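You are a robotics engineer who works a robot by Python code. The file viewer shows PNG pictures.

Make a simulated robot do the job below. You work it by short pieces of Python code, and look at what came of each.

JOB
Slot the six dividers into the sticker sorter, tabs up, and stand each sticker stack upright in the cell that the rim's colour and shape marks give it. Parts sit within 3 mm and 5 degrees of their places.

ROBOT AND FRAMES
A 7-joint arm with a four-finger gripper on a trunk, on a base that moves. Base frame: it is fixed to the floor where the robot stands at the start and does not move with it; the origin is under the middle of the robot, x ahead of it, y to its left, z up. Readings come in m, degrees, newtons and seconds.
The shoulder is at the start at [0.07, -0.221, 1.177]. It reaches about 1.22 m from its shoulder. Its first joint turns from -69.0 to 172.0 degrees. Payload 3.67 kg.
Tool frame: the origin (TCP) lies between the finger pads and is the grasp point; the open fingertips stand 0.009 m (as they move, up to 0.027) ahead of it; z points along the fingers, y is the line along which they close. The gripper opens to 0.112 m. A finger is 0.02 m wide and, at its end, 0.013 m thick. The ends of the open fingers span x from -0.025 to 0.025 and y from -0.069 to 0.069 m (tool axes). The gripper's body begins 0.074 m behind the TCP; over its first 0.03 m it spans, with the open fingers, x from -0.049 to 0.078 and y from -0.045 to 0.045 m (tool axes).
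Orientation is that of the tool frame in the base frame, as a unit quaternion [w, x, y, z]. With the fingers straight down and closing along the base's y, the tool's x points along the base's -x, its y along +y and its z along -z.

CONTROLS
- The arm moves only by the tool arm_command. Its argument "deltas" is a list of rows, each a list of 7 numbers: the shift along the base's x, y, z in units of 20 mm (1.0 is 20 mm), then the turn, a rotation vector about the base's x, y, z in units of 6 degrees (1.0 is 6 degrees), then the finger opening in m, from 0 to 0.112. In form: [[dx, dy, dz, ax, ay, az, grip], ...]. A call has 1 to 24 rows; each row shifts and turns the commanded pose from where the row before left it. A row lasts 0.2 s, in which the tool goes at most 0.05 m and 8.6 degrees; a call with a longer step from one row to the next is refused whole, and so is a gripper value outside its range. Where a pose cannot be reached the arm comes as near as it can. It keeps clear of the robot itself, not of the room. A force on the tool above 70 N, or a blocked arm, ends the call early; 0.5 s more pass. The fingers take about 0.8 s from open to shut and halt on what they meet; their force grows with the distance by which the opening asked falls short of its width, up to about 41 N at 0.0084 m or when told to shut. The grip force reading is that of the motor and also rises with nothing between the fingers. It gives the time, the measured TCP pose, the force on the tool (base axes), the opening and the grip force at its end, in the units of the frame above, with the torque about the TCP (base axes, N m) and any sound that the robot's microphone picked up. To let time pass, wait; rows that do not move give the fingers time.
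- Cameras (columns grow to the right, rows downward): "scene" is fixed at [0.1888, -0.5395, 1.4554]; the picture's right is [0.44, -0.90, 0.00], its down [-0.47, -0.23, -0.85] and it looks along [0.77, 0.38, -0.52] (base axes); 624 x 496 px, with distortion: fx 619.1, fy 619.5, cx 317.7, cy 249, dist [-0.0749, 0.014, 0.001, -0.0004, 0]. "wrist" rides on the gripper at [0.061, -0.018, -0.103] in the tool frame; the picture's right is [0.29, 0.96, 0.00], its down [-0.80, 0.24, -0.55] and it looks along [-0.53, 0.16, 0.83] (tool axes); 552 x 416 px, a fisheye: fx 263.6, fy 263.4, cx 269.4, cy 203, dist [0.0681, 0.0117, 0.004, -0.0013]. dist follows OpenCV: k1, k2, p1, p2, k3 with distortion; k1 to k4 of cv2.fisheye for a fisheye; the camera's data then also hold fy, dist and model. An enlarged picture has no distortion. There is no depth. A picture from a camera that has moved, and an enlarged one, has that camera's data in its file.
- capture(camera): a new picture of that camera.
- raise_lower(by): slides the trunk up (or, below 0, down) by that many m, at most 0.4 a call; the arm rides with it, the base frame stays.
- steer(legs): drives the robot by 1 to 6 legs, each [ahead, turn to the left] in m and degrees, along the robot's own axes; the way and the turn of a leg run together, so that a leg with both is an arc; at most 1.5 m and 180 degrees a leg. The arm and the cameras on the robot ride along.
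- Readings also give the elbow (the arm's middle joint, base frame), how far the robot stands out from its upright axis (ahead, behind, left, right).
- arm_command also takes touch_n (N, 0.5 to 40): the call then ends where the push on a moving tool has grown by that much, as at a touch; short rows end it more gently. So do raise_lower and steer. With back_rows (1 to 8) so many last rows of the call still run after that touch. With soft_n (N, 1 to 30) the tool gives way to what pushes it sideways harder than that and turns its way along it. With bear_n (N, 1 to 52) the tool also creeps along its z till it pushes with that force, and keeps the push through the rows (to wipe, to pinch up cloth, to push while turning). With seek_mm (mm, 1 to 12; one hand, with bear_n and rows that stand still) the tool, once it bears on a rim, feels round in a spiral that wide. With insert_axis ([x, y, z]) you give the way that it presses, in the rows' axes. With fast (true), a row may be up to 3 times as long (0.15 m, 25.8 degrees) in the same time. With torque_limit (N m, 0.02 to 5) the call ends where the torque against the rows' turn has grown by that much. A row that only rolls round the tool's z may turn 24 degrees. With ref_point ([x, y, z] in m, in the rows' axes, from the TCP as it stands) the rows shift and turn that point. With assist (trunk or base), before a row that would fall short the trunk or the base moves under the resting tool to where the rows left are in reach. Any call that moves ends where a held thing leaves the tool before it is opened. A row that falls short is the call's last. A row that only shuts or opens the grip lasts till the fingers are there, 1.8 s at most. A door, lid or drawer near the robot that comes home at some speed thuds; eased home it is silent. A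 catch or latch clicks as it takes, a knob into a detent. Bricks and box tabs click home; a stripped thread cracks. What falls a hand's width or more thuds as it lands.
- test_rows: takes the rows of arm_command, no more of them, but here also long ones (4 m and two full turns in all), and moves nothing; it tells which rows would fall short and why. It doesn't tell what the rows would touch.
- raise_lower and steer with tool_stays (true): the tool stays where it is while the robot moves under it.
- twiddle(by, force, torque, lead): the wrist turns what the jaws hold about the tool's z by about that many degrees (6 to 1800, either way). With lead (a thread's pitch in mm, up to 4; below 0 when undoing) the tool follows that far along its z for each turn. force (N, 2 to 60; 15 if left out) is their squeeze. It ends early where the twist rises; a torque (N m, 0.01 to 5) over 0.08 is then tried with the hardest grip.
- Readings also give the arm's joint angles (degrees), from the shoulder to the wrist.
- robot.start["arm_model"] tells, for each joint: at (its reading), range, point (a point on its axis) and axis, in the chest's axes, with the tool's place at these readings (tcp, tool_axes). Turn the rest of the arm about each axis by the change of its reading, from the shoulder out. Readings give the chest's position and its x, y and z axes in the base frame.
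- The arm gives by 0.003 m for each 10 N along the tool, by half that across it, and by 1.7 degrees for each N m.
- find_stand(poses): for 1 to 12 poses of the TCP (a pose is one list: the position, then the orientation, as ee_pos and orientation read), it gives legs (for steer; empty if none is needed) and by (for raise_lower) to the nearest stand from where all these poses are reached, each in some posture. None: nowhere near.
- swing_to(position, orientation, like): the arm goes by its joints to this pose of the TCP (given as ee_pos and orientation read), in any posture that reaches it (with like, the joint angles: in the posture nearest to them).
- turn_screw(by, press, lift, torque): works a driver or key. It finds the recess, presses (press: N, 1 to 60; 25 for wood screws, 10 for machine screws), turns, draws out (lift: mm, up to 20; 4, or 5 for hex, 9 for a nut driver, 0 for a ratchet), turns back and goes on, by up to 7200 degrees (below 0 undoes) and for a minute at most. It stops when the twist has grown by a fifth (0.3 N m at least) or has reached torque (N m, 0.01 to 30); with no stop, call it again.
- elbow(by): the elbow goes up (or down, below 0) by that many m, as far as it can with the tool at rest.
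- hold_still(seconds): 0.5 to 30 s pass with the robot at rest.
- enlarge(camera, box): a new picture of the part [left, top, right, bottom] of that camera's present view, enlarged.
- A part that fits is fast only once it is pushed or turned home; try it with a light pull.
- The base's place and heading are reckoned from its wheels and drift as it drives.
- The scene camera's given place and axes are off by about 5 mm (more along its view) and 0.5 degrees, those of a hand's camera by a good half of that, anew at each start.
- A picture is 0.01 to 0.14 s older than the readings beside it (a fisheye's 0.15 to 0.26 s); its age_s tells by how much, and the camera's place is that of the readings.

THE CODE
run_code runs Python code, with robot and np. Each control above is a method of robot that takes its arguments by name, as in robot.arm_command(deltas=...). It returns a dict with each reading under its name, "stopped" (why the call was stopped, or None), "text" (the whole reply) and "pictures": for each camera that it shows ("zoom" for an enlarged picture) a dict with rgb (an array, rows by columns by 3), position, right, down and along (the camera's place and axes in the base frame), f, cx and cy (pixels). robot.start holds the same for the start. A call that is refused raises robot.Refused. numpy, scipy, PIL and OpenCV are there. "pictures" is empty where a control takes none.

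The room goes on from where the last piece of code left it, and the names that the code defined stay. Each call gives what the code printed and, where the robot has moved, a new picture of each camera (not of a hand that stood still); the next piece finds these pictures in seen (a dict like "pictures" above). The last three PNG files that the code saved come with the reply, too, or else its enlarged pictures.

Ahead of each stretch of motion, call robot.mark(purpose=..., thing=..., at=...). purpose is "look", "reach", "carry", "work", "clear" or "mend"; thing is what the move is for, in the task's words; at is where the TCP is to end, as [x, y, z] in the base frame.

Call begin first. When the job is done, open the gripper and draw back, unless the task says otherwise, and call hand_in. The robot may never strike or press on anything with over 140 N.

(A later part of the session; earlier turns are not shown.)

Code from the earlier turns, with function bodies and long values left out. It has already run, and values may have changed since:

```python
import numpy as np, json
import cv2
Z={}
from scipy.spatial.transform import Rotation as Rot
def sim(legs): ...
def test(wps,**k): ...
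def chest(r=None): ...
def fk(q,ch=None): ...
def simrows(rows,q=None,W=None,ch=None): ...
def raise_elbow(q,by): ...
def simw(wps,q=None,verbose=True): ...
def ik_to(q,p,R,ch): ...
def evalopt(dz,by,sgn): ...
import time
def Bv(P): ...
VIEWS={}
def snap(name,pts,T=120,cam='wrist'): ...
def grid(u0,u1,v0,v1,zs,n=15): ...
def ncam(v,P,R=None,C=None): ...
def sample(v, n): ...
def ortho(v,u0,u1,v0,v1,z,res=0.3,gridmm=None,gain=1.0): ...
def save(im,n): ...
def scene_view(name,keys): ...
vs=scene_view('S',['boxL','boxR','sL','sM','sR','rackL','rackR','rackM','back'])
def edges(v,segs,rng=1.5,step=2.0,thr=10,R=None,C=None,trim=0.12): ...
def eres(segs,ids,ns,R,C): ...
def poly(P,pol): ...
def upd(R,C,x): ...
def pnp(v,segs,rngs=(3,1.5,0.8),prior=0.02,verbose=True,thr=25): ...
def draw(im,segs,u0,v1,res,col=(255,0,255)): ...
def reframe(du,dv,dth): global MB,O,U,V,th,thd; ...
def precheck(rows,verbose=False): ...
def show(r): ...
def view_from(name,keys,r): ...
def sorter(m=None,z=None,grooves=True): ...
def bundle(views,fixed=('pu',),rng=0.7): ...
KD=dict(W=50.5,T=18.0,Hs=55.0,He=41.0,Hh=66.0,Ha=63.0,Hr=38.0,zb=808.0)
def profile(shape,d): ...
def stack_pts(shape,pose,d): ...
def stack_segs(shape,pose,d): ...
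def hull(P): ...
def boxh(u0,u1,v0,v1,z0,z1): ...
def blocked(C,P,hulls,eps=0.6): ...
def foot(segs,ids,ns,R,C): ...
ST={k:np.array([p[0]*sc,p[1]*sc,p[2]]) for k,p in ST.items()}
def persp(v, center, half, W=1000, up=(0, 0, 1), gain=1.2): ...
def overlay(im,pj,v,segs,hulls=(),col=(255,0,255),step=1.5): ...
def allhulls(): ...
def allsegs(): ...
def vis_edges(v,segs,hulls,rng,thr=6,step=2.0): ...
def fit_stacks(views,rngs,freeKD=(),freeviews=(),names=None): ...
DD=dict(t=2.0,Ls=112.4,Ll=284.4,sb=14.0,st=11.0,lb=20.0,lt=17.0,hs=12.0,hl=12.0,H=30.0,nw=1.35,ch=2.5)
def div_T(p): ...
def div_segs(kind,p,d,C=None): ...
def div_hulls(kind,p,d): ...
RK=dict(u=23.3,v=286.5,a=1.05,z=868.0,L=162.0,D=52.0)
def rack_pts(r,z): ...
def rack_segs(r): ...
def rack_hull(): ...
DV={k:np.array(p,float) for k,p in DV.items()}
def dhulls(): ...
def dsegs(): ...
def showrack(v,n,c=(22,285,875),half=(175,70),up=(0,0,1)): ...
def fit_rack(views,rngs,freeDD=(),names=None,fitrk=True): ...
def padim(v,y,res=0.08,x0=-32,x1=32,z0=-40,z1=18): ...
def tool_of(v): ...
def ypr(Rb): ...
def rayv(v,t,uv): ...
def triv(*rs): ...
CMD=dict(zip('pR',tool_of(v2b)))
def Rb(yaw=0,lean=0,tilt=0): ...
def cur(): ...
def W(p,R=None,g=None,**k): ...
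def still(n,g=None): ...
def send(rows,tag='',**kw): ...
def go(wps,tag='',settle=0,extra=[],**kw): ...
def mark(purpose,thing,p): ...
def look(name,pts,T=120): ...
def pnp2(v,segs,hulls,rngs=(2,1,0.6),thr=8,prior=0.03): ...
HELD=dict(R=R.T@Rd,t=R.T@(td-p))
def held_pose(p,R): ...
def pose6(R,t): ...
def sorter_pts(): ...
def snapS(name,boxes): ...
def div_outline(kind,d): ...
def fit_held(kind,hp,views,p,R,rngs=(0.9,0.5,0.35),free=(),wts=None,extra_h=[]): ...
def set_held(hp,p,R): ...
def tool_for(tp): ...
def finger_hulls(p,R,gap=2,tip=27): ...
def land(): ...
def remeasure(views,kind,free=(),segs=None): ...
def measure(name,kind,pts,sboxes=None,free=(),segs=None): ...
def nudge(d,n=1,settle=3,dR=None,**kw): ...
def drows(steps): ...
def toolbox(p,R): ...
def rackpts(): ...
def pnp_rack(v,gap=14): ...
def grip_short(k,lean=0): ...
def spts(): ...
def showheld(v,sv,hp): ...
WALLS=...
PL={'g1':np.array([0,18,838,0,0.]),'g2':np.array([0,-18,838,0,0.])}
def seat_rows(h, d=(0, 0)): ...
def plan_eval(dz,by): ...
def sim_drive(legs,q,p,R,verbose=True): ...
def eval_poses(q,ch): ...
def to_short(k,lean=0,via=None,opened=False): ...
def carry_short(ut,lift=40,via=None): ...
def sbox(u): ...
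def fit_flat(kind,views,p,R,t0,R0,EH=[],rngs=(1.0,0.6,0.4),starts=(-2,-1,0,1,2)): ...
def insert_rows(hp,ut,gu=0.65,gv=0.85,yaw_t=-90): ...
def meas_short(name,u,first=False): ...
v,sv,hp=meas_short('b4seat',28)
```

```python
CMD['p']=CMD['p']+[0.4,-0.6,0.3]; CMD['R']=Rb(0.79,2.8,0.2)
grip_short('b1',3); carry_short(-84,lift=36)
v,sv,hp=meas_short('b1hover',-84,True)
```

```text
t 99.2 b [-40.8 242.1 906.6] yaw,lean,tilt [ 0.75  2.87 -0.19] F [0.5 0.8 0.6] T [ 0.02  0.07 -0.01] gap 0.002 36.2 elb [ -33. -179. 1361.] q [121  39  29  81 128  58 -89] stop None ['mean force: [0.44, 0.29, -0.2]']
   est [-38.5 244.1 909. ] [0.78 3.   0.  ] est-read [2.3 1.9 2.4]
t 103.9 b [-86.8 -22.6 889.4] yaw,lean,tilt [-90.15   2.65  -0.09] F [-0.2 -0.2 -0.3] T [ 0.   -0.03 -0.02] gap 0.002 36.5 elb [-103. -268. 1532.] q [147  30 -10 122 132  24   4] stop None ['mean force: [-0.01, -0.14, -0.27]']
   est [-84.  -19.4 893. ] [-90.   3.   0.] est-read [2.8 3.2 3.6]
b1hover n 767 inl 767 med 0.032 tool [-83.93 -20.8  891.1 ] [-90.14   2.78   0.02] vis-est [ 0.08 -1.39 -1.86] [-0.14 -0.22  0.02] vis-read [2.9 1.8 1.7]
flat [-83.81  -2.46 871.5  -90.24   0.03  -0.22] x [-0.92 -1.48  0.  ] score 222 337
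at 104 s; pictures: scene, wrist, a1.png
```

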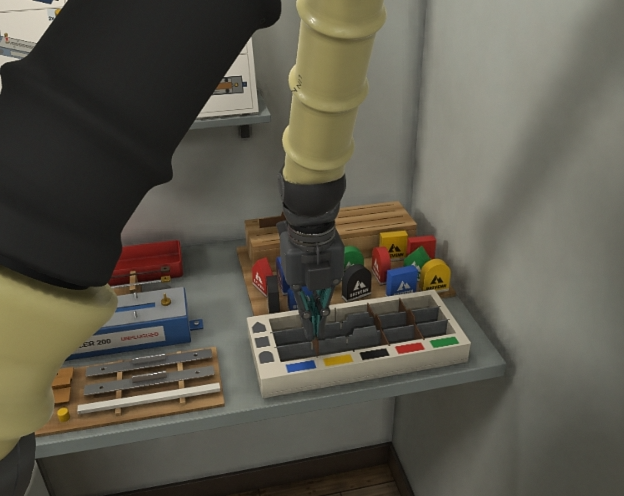

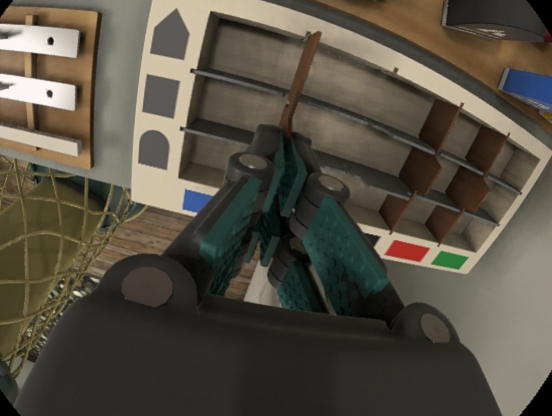

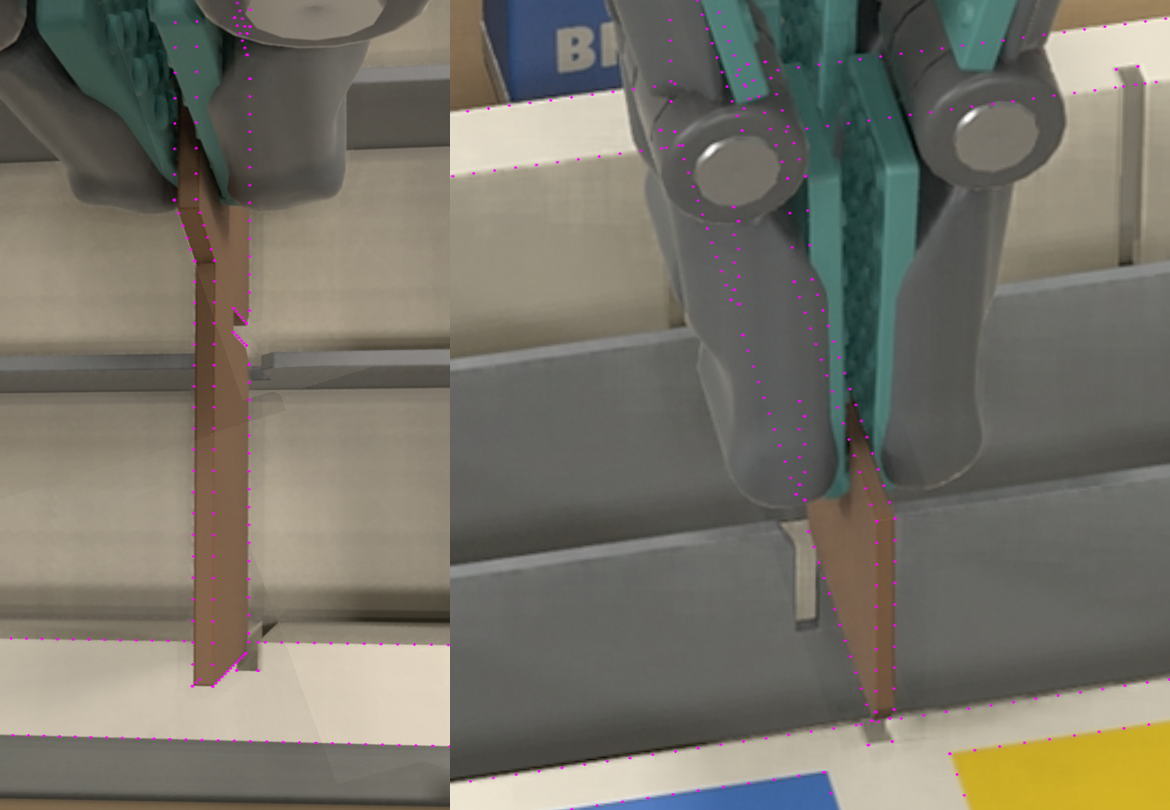

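```python
mark('work','short divider',CMD['p']-[0,0,33])
r=send(insert_rows(hp,-84,gv=0.72),'insert b1',touch_n=4.5)
v,sv,hp=meas_short('b1in',-84)
```

```text
corr [-0.13  1.86  0.12]
t 106.2 b [-85.4 -18.1 885.3] yaw,lean,tilt [-90.05   2.68   0.01] F [-0.3 -0.3 -0.2] T [0.   0.05 0.05] gap 0.002 36.5 elb [ -98. -263. 1525.] q [146  31 -10 121 132  23   4] stop stopped in row 9: the force on the tool changed by as much as was asked; the commanded pose now lies on the row's line, as far along as the tool got []
   est [-84.2 -16.8 886.8] [-90.05   2.68   0.01] est-read [1.2 1.3 1.5]
b1in n 756 inl 754 med 0.033 tool [-83.37 -17.97 885.14] [-90.01   2.67   0.21] vis-est [ 0.88 -1.19 -1.66] [ 0.04 -0.01  0.2 ] vis-read [ 2.1  0.1 -0.2]
held [-83.36   0.33 865.5  -90.1   -0.17  -0.33]
at 106 s; pictures: scene, wrist, a1.png
```

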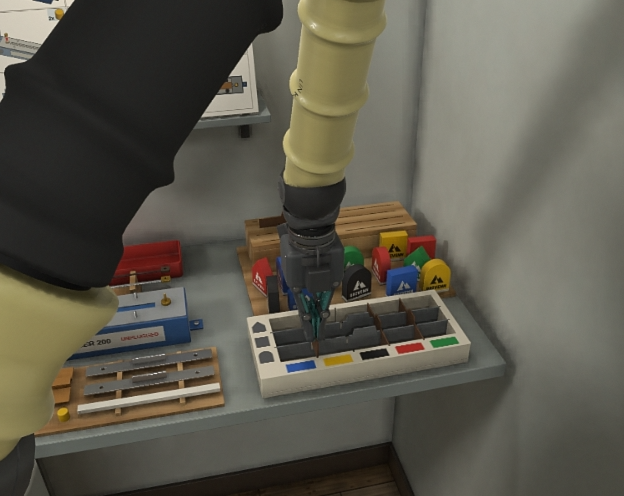

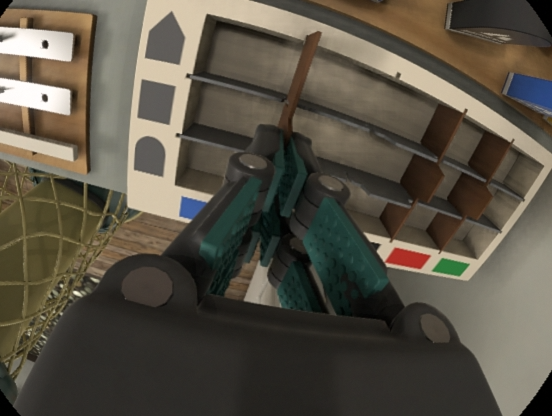

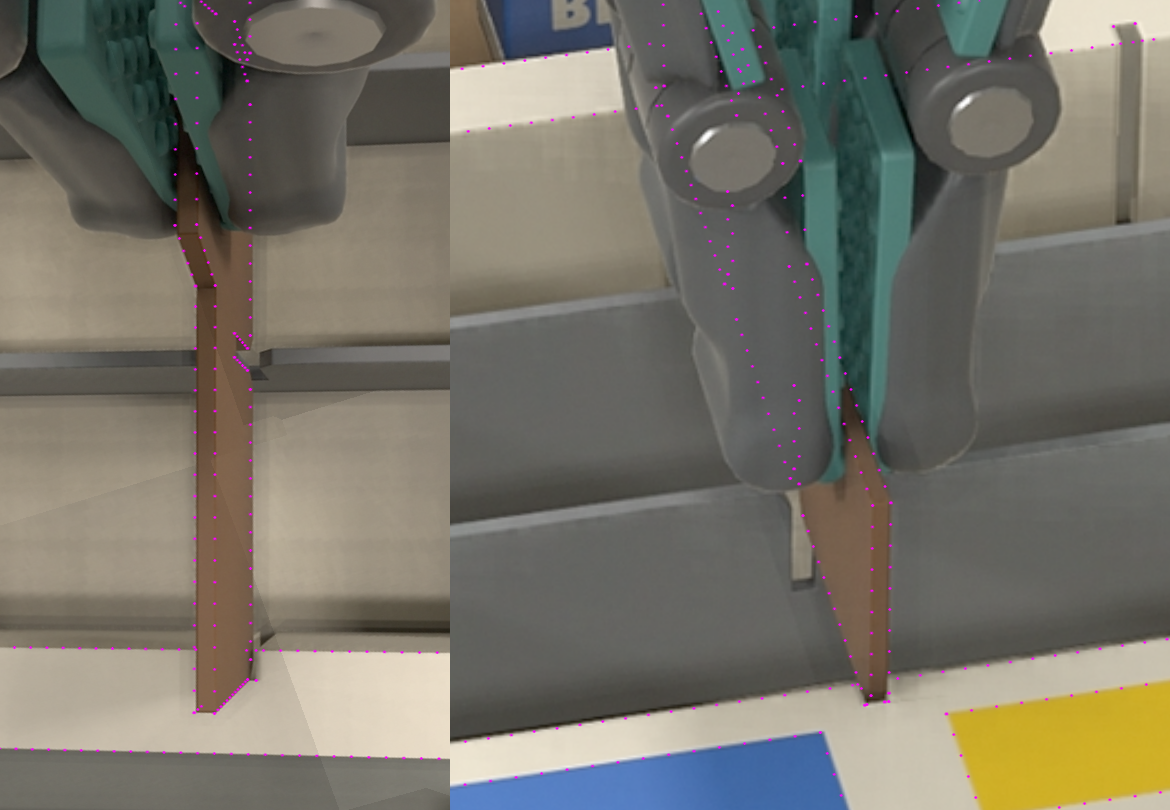

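```python
def seat_rows(h,d=(0,0)):
    st=[[d[0]*0.6,d[1]*0.6,-0.5],[d[0]*0.4,d[1]*0.4,-1.2],[0,0,-2.3],[0,0,-3.5]]; rest=h-7.5-3.3
    n=int(np.ceil(rest/5)); st+=[[0,0,-rest/n]]*n+[[0,0,-2],[0,0,-1.3],[0,0,-1],[0,0,-0.5]]
    return drows(st)+still(2)
r=send(seat_rows(hp[2]-30-808,(-0.45,-0.4)),'seat b1',touch_n=7)
v,sv,hp=meas_short('b1seat',-84)
```

```text
t 109.1 b [-86.7 -20.1 856.8] yaw,lean,tilt [-90.04   2.97  -0.21] F [ 2.1 -0.8  1.3] T [ 0.08 -0.06  0.05] gap 0.002 36.5 elb [-100. -240. 1517.] q [143  30 -10 121 131  20   6] stop stopped in row 12: the force on the tool changed by as much as was asked; the commanded pose now lies on the row's line, as far along as the tool got []
   est [-85.5 -18.8 858.3] [-90.04   2.97  -0.21] est-read [1.2 1.3 1.5]
b1seat n 702 inl 702 med 0.032 tool [-84.41 -18.53 858.3 ] [-90.04   2.92  -0.05] vis-est [1.13 0.29 0.  ] [ 0.01 -0.04  0.16] vis-read [2.3 1.6 1.5]
held [-84.3   -0.14 838.74 -90.14   0.09  -0.08]
at 109 s; pictures: scene, wrist, a1.png
```

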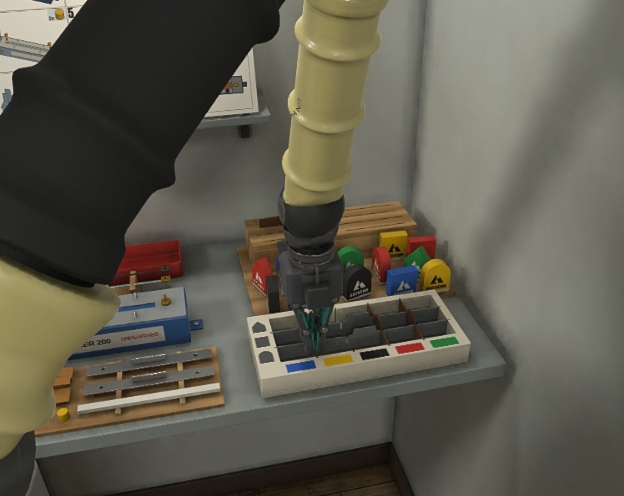

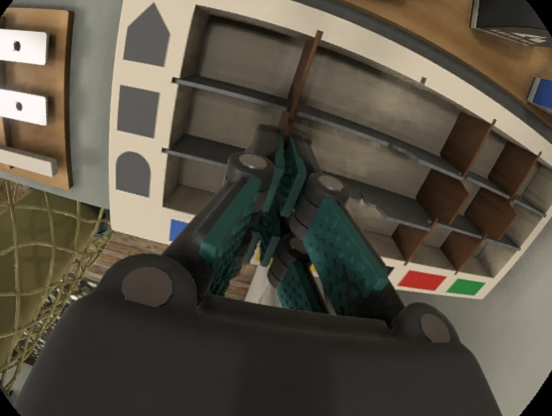

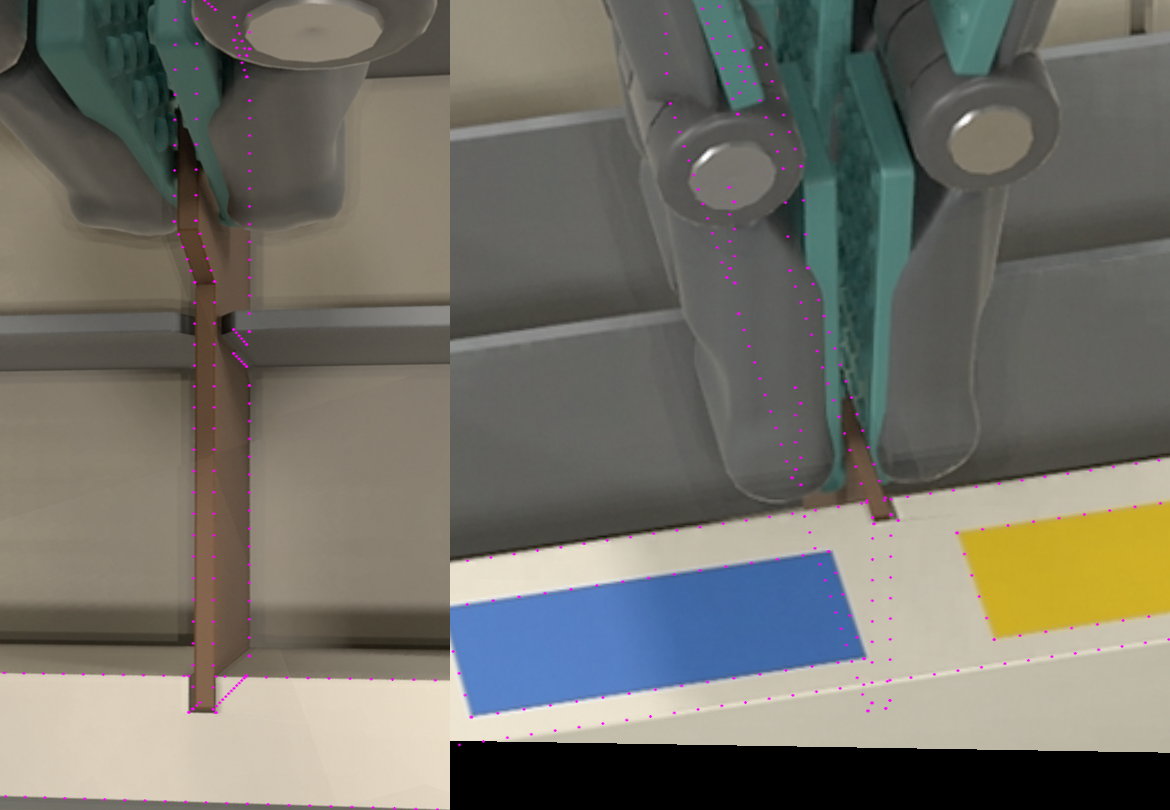

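```python
print('bracket',[ (lambda o,d: o+d*(384-o[1])/d[1])(*rayv(vs,Z['back'],uv)) for uv in [(163,68),(180,67),(160,48)]])
PL['b1']=np.array([-84,0,838,-90,0.]); OFF=np.array([2.3,1.3,1.5]); CMD['p'][0]-=0.3
k='b3'; p=CMD['p'].copy()
mark('clear','short divider',CMD['p']+[0,0,40]); send(still(1,0.014),'open')
u=DV[k][0]+18; v0=296.8+0.0136*u; R=Rb(0.78,3); pg=np.array([u,v0,882.0])-27*R[:,2]
mark('reach','short divider',pg)
r=go([W(p+[0,0,24],step=0.016),W(p+[0,0,55],step=0.025,rad=0.015),W((-25,190,936),R,step=0.045,astep=8.4,rad=0.04),W(pg+[10,-25,26],step=0.035,rad=0.015),W(pg+[0,0,24],step=0.012)],'pre b3',settle=3)
e0=dict(CMD); v=look('b3pre',rackpts()); pnp_rack(v)
im,pj,_=persp(v,(u-30,v0,875),(90,90),700,up=(1,0,0)); save(overlay(im,pj,v,dsegs()+rack_segs(RK)+allsegs(),allhulls()+dhulls()+[rack_hull()],step=2.5),'a1')
```

```text
bracket [array([-128.7967,  384.    , 1019.5295]), array([-110.3584,  384.    , 1018.8914]), array([-130.3737,  384.    , 1042.2879])]
t 109.7 b [-87.  -19.8 856.9] yaw,lean,tilt [-90.04   2.86  -0.17] F [-0.5  0.   0.6] T [-0.02  0.01 -0.04] gap 0.0139 0.1 elb [-100. -240. 1517.] q [143  30 -10 121 131  20   6] stop None ['mean force: [0.37, -0.59, 0.07]']
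   est [-84.7 -18.5 858.3] [-90.04   2.92  -0.05] est-read [2.3 1.3 1.4]
t 114.7 b [-41.6 296.3 932.3] yaw,lean,tilt [ 0.85  2.97 -0.14] F [-0.3 -0.7 -0.2] T [0.03 0.03 0.  ] gap 0.0139 0.0 elb [ -57. -143. 1350.] q [118  35  32  71 132  63 -92] stop None ['mean force: [0.0, -0.11, 0.13]']
   est [-39.2 296.3 933. ] [ 0.78  3.   -0.  ] est-read [ 2.4 -0.   0.7]
b3pre n 1386 inl 1060 med 0.11 tool [-40.1  297.04 933.01] [0.81 3.11 0.11] vis-est [-0.92  0.77  0.04] [0.03 0.11 0.11] vis-read [1.5 0.8 0.7]
b3pre n 1170 inl 1111 med 0.079 tool [-40.06 297.05 932.99] [0.8  3.13 0.12] vis-est [-0.88  0.79  0.03] [0.02 0.13 0.12] vis-read [1.5 0.8 0.7]
at 115 s; pictures: scene, wrist, a1.png
```

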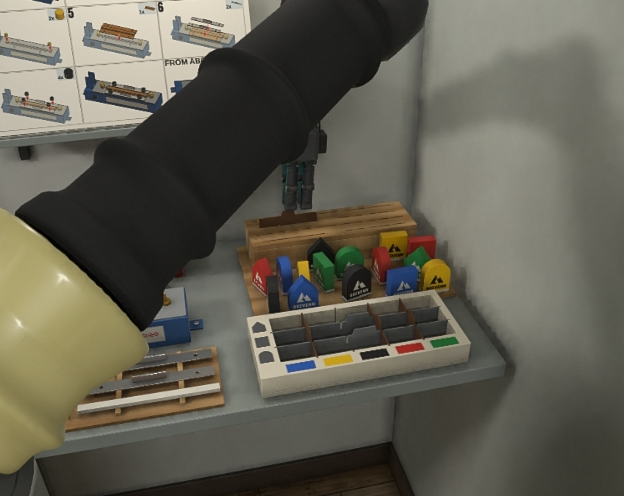

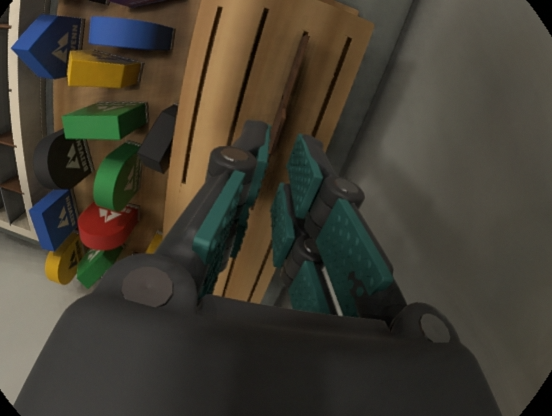

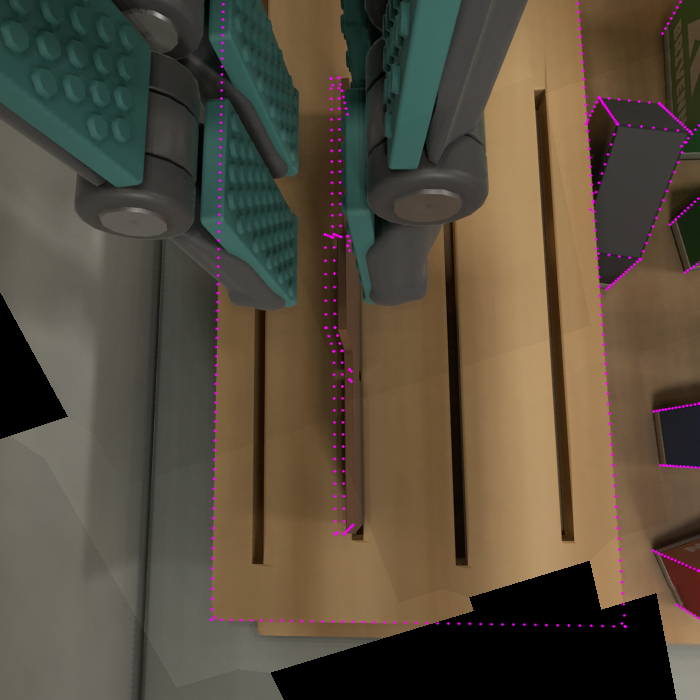

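```python
CMD['p']=CMD['p']+[0.4,-0.4,0]; CMD['R']=Rb(0.79,3.05,0.06)
grip_short('b3',3); HELD['t'][0]-=0.9
p=CMD['p'].copy(); pt,Rt_=tool_for([-28,0,872,-90,0]); mark('carry','short divider',pt-[0,0,34])
r=go([W(p+[0,0,14],step=0.008),W(p+[0,0,21],step=0.012,rad=0.005),W(p+[22,-55,34],step=0.03,rad=0.02),W((-24,40,945),Rt_,step=0.045,astep=8.4,rad=0.03),W(pt+[0,0,30],step=0.025,rad=0.012),W(pt+[0,0,6],step=0.012),W(pt,step=0.005)],'carry b3',settle=3)
v,sv,hp=meas_short('b3hover',-28,True)
```

```text
t 116.4 b [-40.7 294.8 908.7] yaw,lean,tilt [ 0.75  3.07 -0.09] F [-0.3 -0.8  0.7] T [ 0.02 -0.    0.03] gap 0.0019 36.6 elb [ -53. -137. 1338.] q [116  35  33  71 131  62 -92] stop None ['mean force: [0.0, 0.65, 0.27]']
   est [-39.2 296.3 909. ] [0.78 3.   0.  ] est-read [1.5 1.5 0.3]
t 121.3 b [-28.7 -19.1 891.8] yaw,lean,tilt [-89.94   2.9   -0.07] F [-0.4 -0.3 -0.3] T [ 0.01  0.01 -0.02] gap 0.0019 35.8 elb [ -61. -303. 1508.] q [149  37 -11 116 130  29  -1] stop None ['mean force: [-0.13, -0.39, -0.28]']
   est [-28.  -18.5 893. ] [-90.   3.   0.] est-read [0.7 0.6 1.2]
b3hover n 771 inl 765 med 0.033 tool [-26.26 -19.16 893.77] [-89.9    2.96  -0.01] vis-est [ 1.74 -0.64  0.76] [ 0.1  -0.04 -0.01] vis-read [ 2.4 -0.1  2. ]
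flat [-26.21   0.61 872.43 -90.     0.05  -0.31] x [ 1.24  0.39 -0.27] score 247 347
at 121 s; pictures: scene, wrist, a1.png
```

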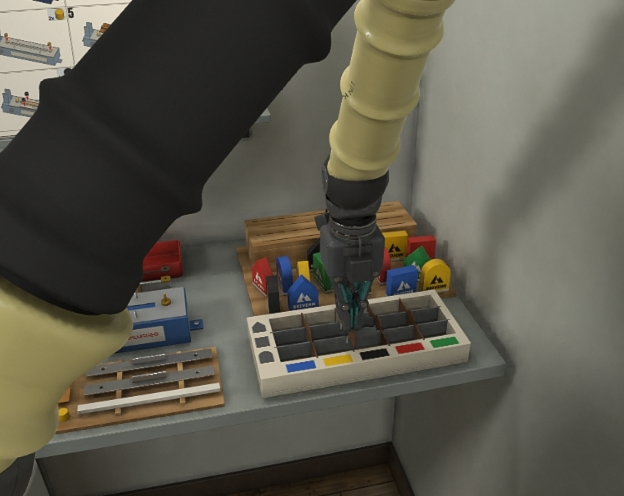

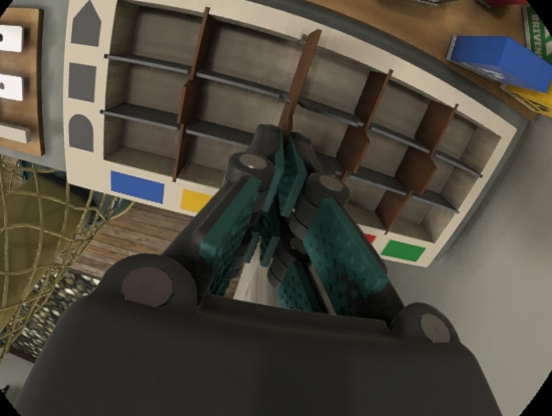

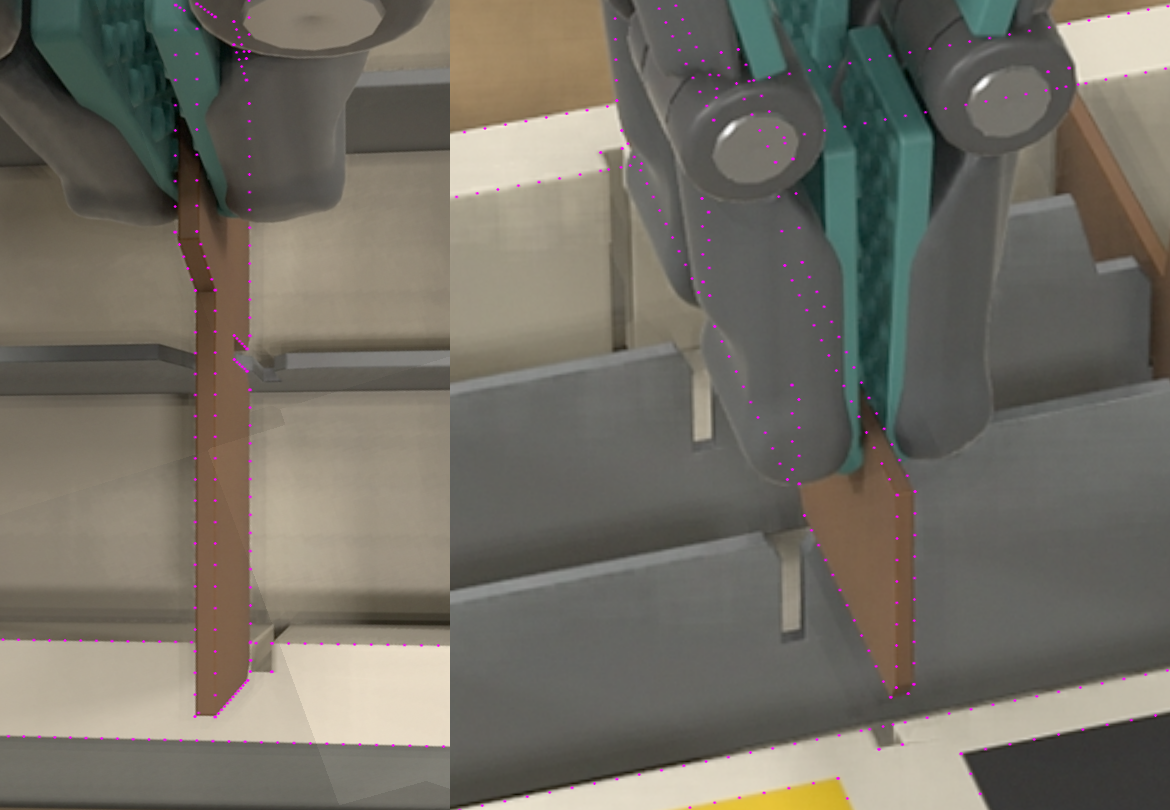

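```python
mark('work','short divider',CMD['p']-[0,0,34])
r=send(insert_rows(hp,-28,gu=0.72,gv=0.7),'insert b3',touch_n=5)
v,sv,hp=meas_short('b3in',-28)
```

```text
corr [-1.31 -0.31 -0.  ]
t 122.9 b [-31.  -19.3 889.8] yaw,lean,tilt [-89.94   2.9   -0.07] F [0.6 0.3 0.8] T [0.08 0.02 0.01] gap 0.0019 36.1 elb [ -62. -300. 1508.] q [148  37 -11 116 130  28   0] stop stopped in row 5: the force on the tool changed by as much as was asked; the commanded pose now lies on the row's line, as far along as the tool got []
   est [-28.7 -18.  891.3] [-89.94   2.9   -0.07] est-read [2.3 1.3 1.5]
b3in n 764 inl 758 med 0.032 tool [-27.66 -18.64 890.02] [-89.94   3.1   -0.05] vis-est [ 1.02 -0.68 -1.28] [-0.    0.2   0.02] vis-read [3.3 0.6 0.2]
held [-27.59   1.17 868.72 -90.05   0.09  -0.18]
at 123 s; pictures: scene, wrist, a1.png
```

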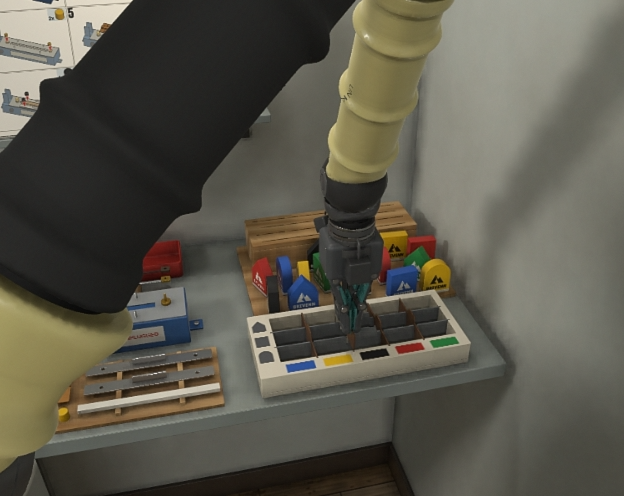

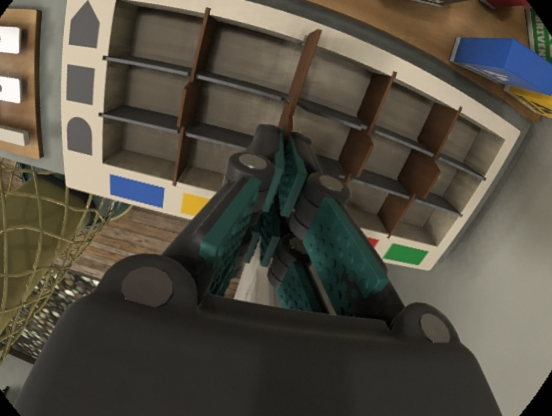

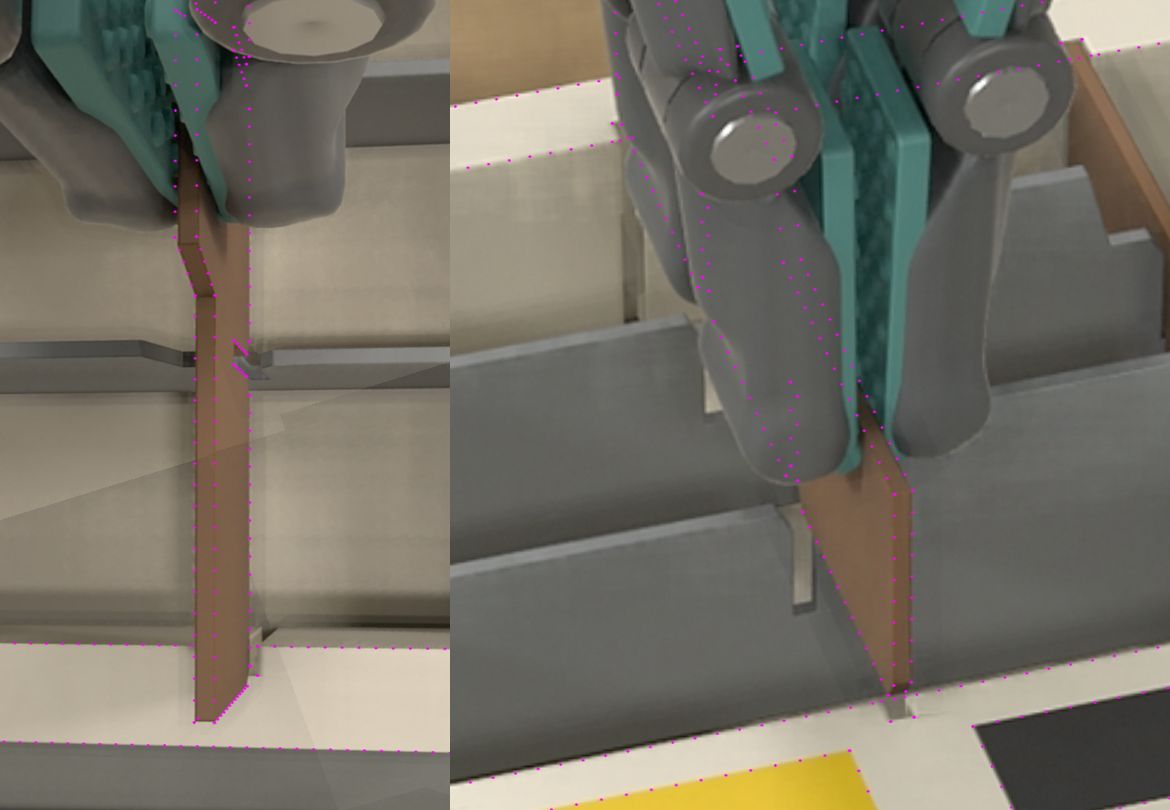

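```python
h=hp[2]-30-808
r=send(drows([[-0.25,-0.5,-0.2],[-0.15,-0.35,-0.5]])+seat_rows(h-0.7),'seat b3',touch_n=6)
v,sv,hp=meas_short('b3seat',-28)
```

```text
t 126.2 b [-31.  -21.  858.7] yaw,lean,tilt [-90.04   3.08  -0.25] F [ 1.5 -1.3  1.8] T [ 0.08 -0.04 -0.01] gap 0.0019 36.3 elb [ -59. -279. 1493.] q [144  37 -11 116 128  25   1] stop None ['mean force: [-0.66, -1.23, 3.5]']
   est [-28.1 -19.5 857.8] [-89.94   3.1   -0.05] est-read [ 2.9  1.5 -0.9]
b3seat n 759 inl 750 med 0.029 tool [-28.38 -19.62 859.84] [-89.95   3.21  -0.08] vis-est [-0.32 -0.12  2.03] [-0.01  0.11 -0.04] vis-read [2.6 1.3 1.1]
held [-28.29   0.24 838.57 -90.06   0.13  -0.07]
at 126 s; pictures: scene, wrist, a1.png
```

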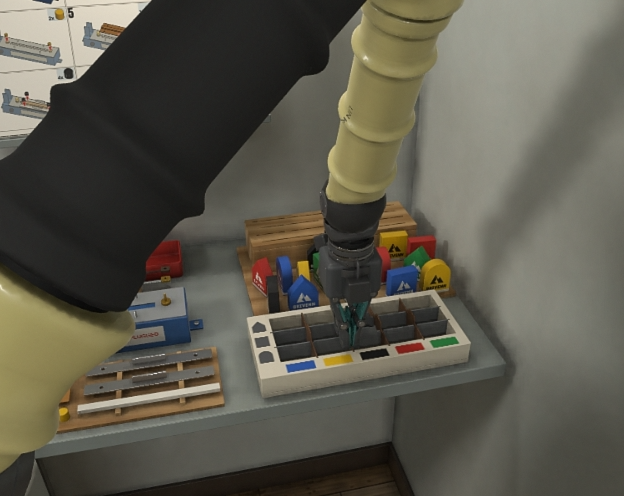

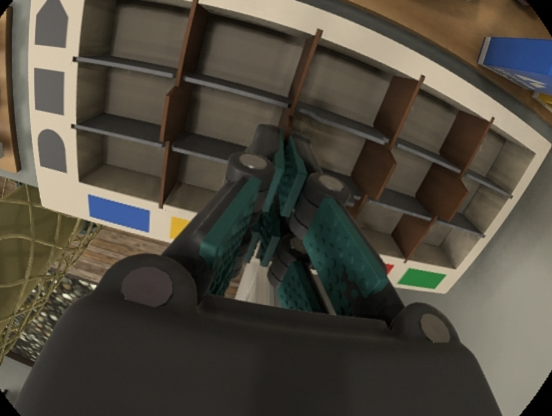

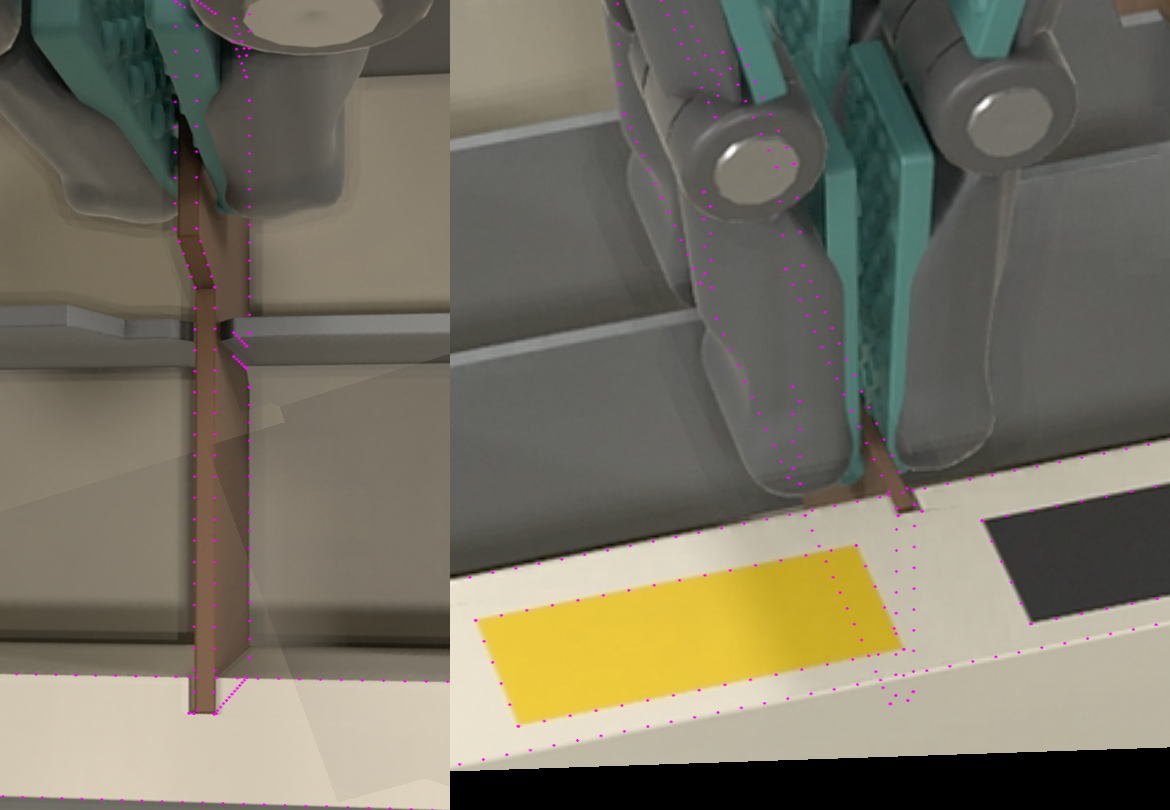

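```python
PL['b3']=np.array([-28,0,838,-90,0.]); CMD['p'][2]-=1.0
pf,Rf=tool_of(v)
svf=snapS('s',[[300,260,404,343]])
def plane_im(v,p,R,axis,val,a0,a1,z0,z1,res=0.1,gain=1.8):
    aa,zz=np.meshgrid(np.arange(a0,a1,res),np.arange(z0,z1,res))
    L=np.c_[np.full(aa.size,val),aa.ravel(),zz.ravel()] if axis==0 else np.c_[aa.ravel(),np.full(aa.size,val),zz.ravel()]
    im=sample(v,ncam(v,L@R.T+p).reshape(*aa.shape,2)); im=np.ascontiguousarray(np.clip(255*(im/255)**(1/gain),0,255).astype(np.uint8))
    for x in range(a0,a1,5): cv2.line(im,(int((x-a0)/res),0),(int((x-a0)/res),im.shape[0]),(255,255,0) if x%10==0 else (160,160,0),1); cv2.putText(im,str(x),(int((x-a0)/res)+2,14),0,0.4,(255,0,0),1)
    for z in range(z0,z1,10): cv2.line(im,(0,int((z-z0)/res)),(15,int((z-z0)/res)),(255,0,0),1); cv2.putText(im,str(z),(16,int((z-z0)/res)+4),0,0.4,(255,0,0),1)
    return im
save(plane_im(svf,pf,Rf,0,-24,-30,30,-50,35),'a1')
save(np.hstack([ortho(VIEWS['b2pre'],185,235,40,260,800,0.25,10,1.5),ortho(VIEWS['b2pre'],185,235,40,260,808,0.25,10,1.5),ortho(VIEWS['b4pre'],185,235,180,400,800,0.25,10,1.5),ortho(VIEWS['b2hover'],185,235,-130,90,800,0.25,10,1.5),ortho(vs,185,235,-130,90,800,0.25,10,1.5)]),'a2')
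```

```text
at 126 s; pictures: a1.png, a2.png
```

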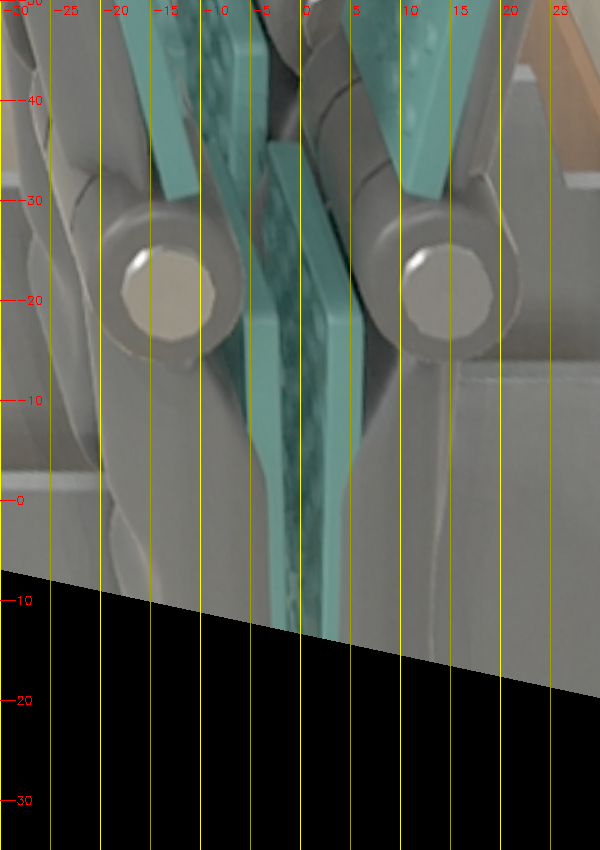

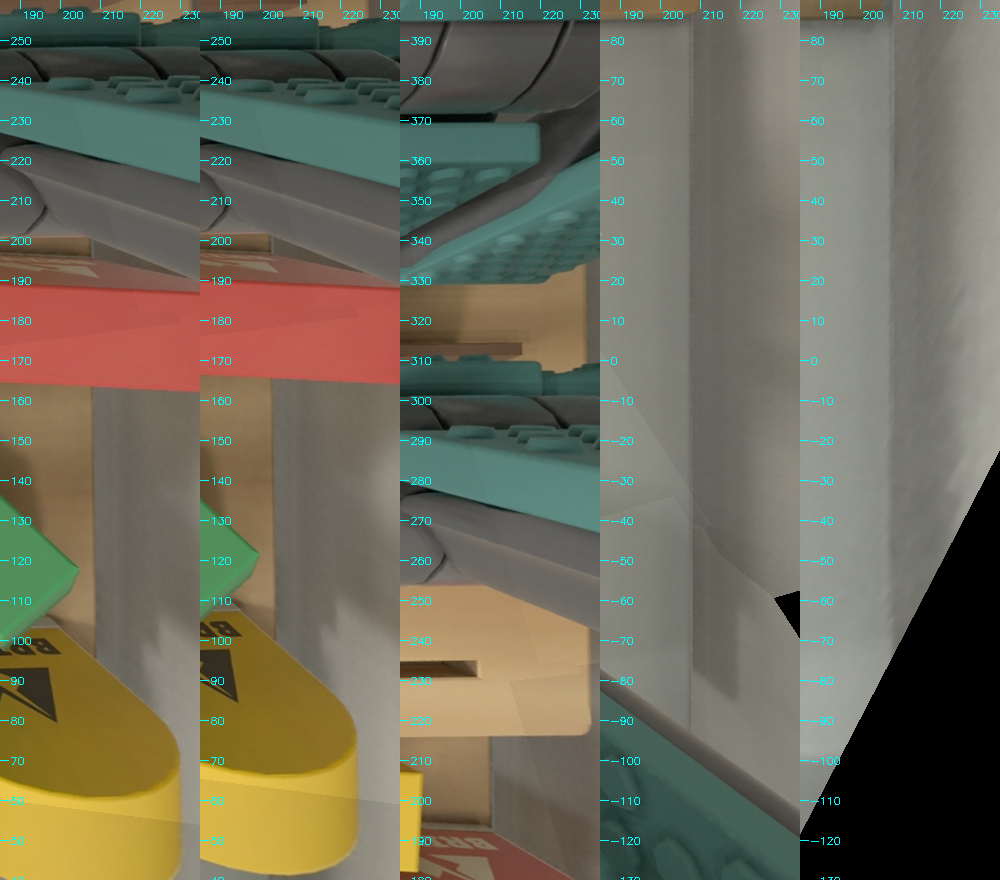

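```python
def tz(g): 
    dy=abs(g/2+13-26); return 26.3-(60-np.sqrt(60**2-dy**2))*(0.97 if g>26 else 0.3)
def boxpts(x0,x1,y0,y1,z0,z1,s=2.0):
    xs,ys,zs=[np.linspace(a,c,max(2,int(np.ceil(abs(c-a)/s))+1)) for a,c in ((x0,x1),(y0,y1),(z0,z1))]
    P=np.array(np.meshgrid(xs,ys,zs,indexing='ij')); m=np.zeros(P.shape[1:],bool); m[[0,-1]]=1;m[:,[0,-1]]=1;m[:,:,[0,-1]]=1
    return P[:,m].T
_gp={}
def grip_pts(g):
    g=round(g,1)
    if g in _gp: return _gp[g]
    t=tz(g); P=[]
    for sx in (-1,1):
        for sy in (-1,1):
            P+=[boxpts(5*sx,25*sx,sy*g/2,sy*(g/2+13.3),t-40,t),boxpts(3*sx,26*sx,sy*(g/2+4),sy*(g/2+21),t-58,t-40,4)]
    P+=[boxpts(-26,26,-max(42,g/2+21),max(42,g/2+21),-74,t-58,8),boxpts(-49,33,-45,45,-138,-74,8),boxpts(30,80,-42,10,-133,-80,8)]
    an=np.linspace(0,2*np.pi,24,endpoint=False)
    P+=[np.c_[r*np.cos(an),r*np.sin(an),np.full(24,z)] for z,r in [(-150,35),(-165,35),(-180,35),(-195,38),(-210,45),(-222,46),(-235,45),(-255,35)]]
    _gp[g]=np.vstack(P); return _gp[g]
def sdist(P,E): return (P@E[:,:3].T+E[:,3]).max(1).min()
def sh(k,p): return hull(np.vstack(stack_pts(k[2:],p,KD)))
COL=dict(b=-112,y=-56,k=0,r=56,g=112);ROW=dict(ho=36,sq=0,ar=-36)
def cell(k): return np.array([COL[k[0]],ROW[k[2:]],0.])
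DONE={}
FIX={'rack':rack_hull(),'wallR':boxh(209,400,-600,500,0,2000),'wallB':boxh(-900,400,381,500,0,2000),'shelf':boxh(-900,-91,240,400,1097,1110),'poster':boxh(-900,-109,241,400,1097,1600),'bracket':hull(np.array([[u,v,z] for u in (-131,-109) for v,z in [(390,1015),(375,1015),(255,1085),(255,1100),(390,1100)]],float)),'sorter':boxh(-173,151,-81,65,800,838)}
for k,q in PL.items(): FIX['tab'+k]=div_hulls(k[0],q,DD)[0]
def clear(p,R,g,tray,done,skip=(),pts=None):
    P=(grip_pts(g) if pts is None else pts)@R.T+p; obs=dict(FIX); obs.update({k:TH[k] for k in tray}); obs.update({k+'@':CH[k] for k in done})
    d={k:sdist(P,E) for k,E in obs.items() if k not in skip}; o=sorted(d,key=d.get); return d[o[0]],[(k,round(float(d[k]),1)) for k in o[:3]]
TH={k:sh(k,p) for k,p in ST.items()}; CH={k:sh(k,cell(k)) for k in ST}
def Rz(a): return Rot.from_euler('z',a,degrees=True).as_matrix()
def grasp(k,dyaw,lean=0,off=0,ztip=852.5,g=18):
    # tool pose for a stack; dyaw: tool yaw relative to the stack's axis; off: tip centre along the tool's -x (level)
    def at(pose):
        R=Rb(pose[2]+dyaw,lean); tip=np.array([pose[0],pose[1],ztip])+Rz(pose[2]+dyaw)@np.array([off,0,0]); return tip-tz(g)*R[:,2],R
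    return at
for k,p in ST.items():
    a=p[2]-180 if p[2]>60 else p[2]; pg,R=grasp(k,0)([p[0],p[1],a]); print(k,round(a),clear(pg,R,26,[j for j in ST if j!=k],[])[1])
```

```text
k_sq -95 [('b_ho', 4.1), ('r_ho', 12.5), ('b_ar', 14.6)]
r_ho -69 [('b_ar', -4.0), ('k_sq', 9.5), ('shelf', 17.0)]
b_ar -87 [('y_ho', -6.8), ('r_ho', -1.6), ('k_sq', 12.6)]
y_ho -94 [('b_ar', -5.9), ('g_sq', 0.1), ('b_ho', 11.5)]
g_sq -79 [('y_ho', 1.4), ('g_ar', 3.7), ('k_ho', 12.1)]
b_ho 1 [('y_ho', 1.8), ('k_sq', 14.0), ('sorter', 14.5)]
k_ar 16 [('g_sq', 5.3), ('b_sq', 18.8), ('g_ar', 19.4)]
k_ho -10 [('rack', -15.7), ('g_ar', 1.3), ('g_sq', 3.5)]
g_ar -1 [('k_ho', 3.5), ('g_sq', 15.2), ('k_ar', 15.7)]
r_ar -89 [('g_ar', 5.0), ('g_ho', 12.5), ('k_ar', 13.9)]
y_sq -3 [('rack', -12.3), ('r_sq', -3.7), ('r_ar', 7.4)]
r_sq -3 [('wallR', -16.5), ('y_sq', -3.8), ('g_ho', 0.1)]
g_ho -48 [('wallR', -9.5), ('r_sq', -1.0), ('y_ar', 0.5)]
b_sq 7 [('y_ar', 12.4), ('sorter', 14.5), ('r_ar', 14.7)]
y_ar 1 [('wallR', -7.9), ('g_ho', 0.2), ('b_sq', 11.9)]
at 126 s; pictures: none, as the robot has not moved
```

```python
def overlap(k,pose,p,R,g):
    t=tz(g); xs=np.r_[np.arange(-24.5,-5,1),np.arange(5.5,25,1)]; zs=np.arange(t-44.5,t,1); X,Zz=np.meshgrid(xs,zs)
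    P=np.c_[X.ravel(),np.zeros(X.size),Zz.ravel()]@R.T+p; E=sh(k,pose); ins=(P@E[:,:3].T+E[:,3]).max(1)<0
    return ins.sum()
def near(p,R,g,names,H):
    P=grip_pts(g)@R.T+p; return P
def score_grasp(k,tray,done,dyaw,lean,off,ztip,gopen=26,gw=18,grel=23,verbose=False):
    p0=ST[k]; a=p0[2]-180 if p0[2]>60 else p0[2]; pose=[p0[0],p0[1],a]; at=grasp(k,dyaw,lean,off,ztip,gw)
    pg,R=at(pose); A=overlap(k,pose,pg,R,gw); oth=[j for j in tray if j!=k and np.linalg.norm(ST[j][:2]-p0[:2])<110]
    dn=[j for j in done if np.linalg.norm(cell(j)[:2]-cell(k)[:2])<100]
    c1=min([clear(pg+[0,0,dz],R,gopen,oth,[],skip=['sorter']+[x for x in FIX if 'tab' in x]) for dz in (0,8)],key=lambda x:x[0])
    pc,Rc=at(cell(k)); c2=min([clear(pc+[0,0,dz],Rc,grel,[],dn,skip=['rack','wallB','shelf','poster','bracket']) for dz in (0,8)],key=lambda x:x[0])
    if verbose: print(k,'dyaw',dyaw,'lean',lean,'off',off,'ztip',ztip,'open',gopen,'area',A,'pick',c1[1][:2],'place',c2[1][:2])
    return A,c1[0],c2[0]
def best_grasp(k,tray,done,leans=(0,-8,8,-14,14,-20,20,-26),offs=(0,-5,5,-10,10,-15,15),zs=(852.5,855,858,861),cap=4.0):
    C=[(abs(l)*0.03+abs(o)*0.03+(z-852.5)*0.06,l,o,z) for l in leans for o in offs for z in zs]; C.sort(); best=(-99,)
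    for pen,l,o,z in C:
        if cap+2.2-pen<best[0]: break
        p0=ST[k]; a=p0[2]-180 if p0[2]>60 else p0[2]; pose=[p0[0],p0[1],a]; A=overlap(k,pose,*grasp(k,0,l,o,z)(pose),18)
        if A<130: continue
        A,c1,c2=score_grasp(k,tray,done,0,l,o,z); s=min(c1,cap)+min(c2,2.2)-pen-max(0,200-A)*0.01
        if s>best[0]: best=(s,l,o,z)
    return best
t0=time.time()
for k in ['r_ho','b_ar','y_ho','y_ar','g_ho']:
    tray=[j for j in ST if j not in ('k_sq','b_ho','k_ar','b_sq','g_sq')]
    s,l,o,z=best_grasp(k,tray,[]); score_grasp(k,tray,[],0,l,o,z,verbose=True)
print(time.time()-t0)
```

```text
r_ho dyaw 0 lean 0 off -15 ztip 852.5 open 26 area 310 pick [('b_ar', 0.5), ('shelf', 3.0)] place [('tabb4', 2.6), ('tabg1', 3.5)]
b_ar dyaw 0 lean 0 off -15 ztip 861 open 26 area 166 pick [('r_ho', -0.1), ('y_ho', 1.8)] place [('tabb1', 17.0), ('sorter', 23.0)]
y_ho dyaw 0 lean 0 off -5 ztip 852.5 open 26 area 228 pick [('b_ar', -5.2), ('r_ho', 19.2)] place [('tabb1', 2.6), ('tabb3', 7.0)]
y_ar dyaw 0 lean -8 off -10 ztip 858 open 26 area 208 pick [('g_ho', 4.7), ('wallR', 16.5)] place [('tabb1', 4.9), ('tabb3', 12.2)]
g_ho dyaw 0 lean -26 off 10 ztip 861 open 26 area 216 pick [('y_ar', 2.2), ('r_sq', 2.3)] place [('tabb2', 10.2), ('sorter', 12.0)]
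12.583072662353516
at 126 s; pictures: none, as the robot has not moved
```

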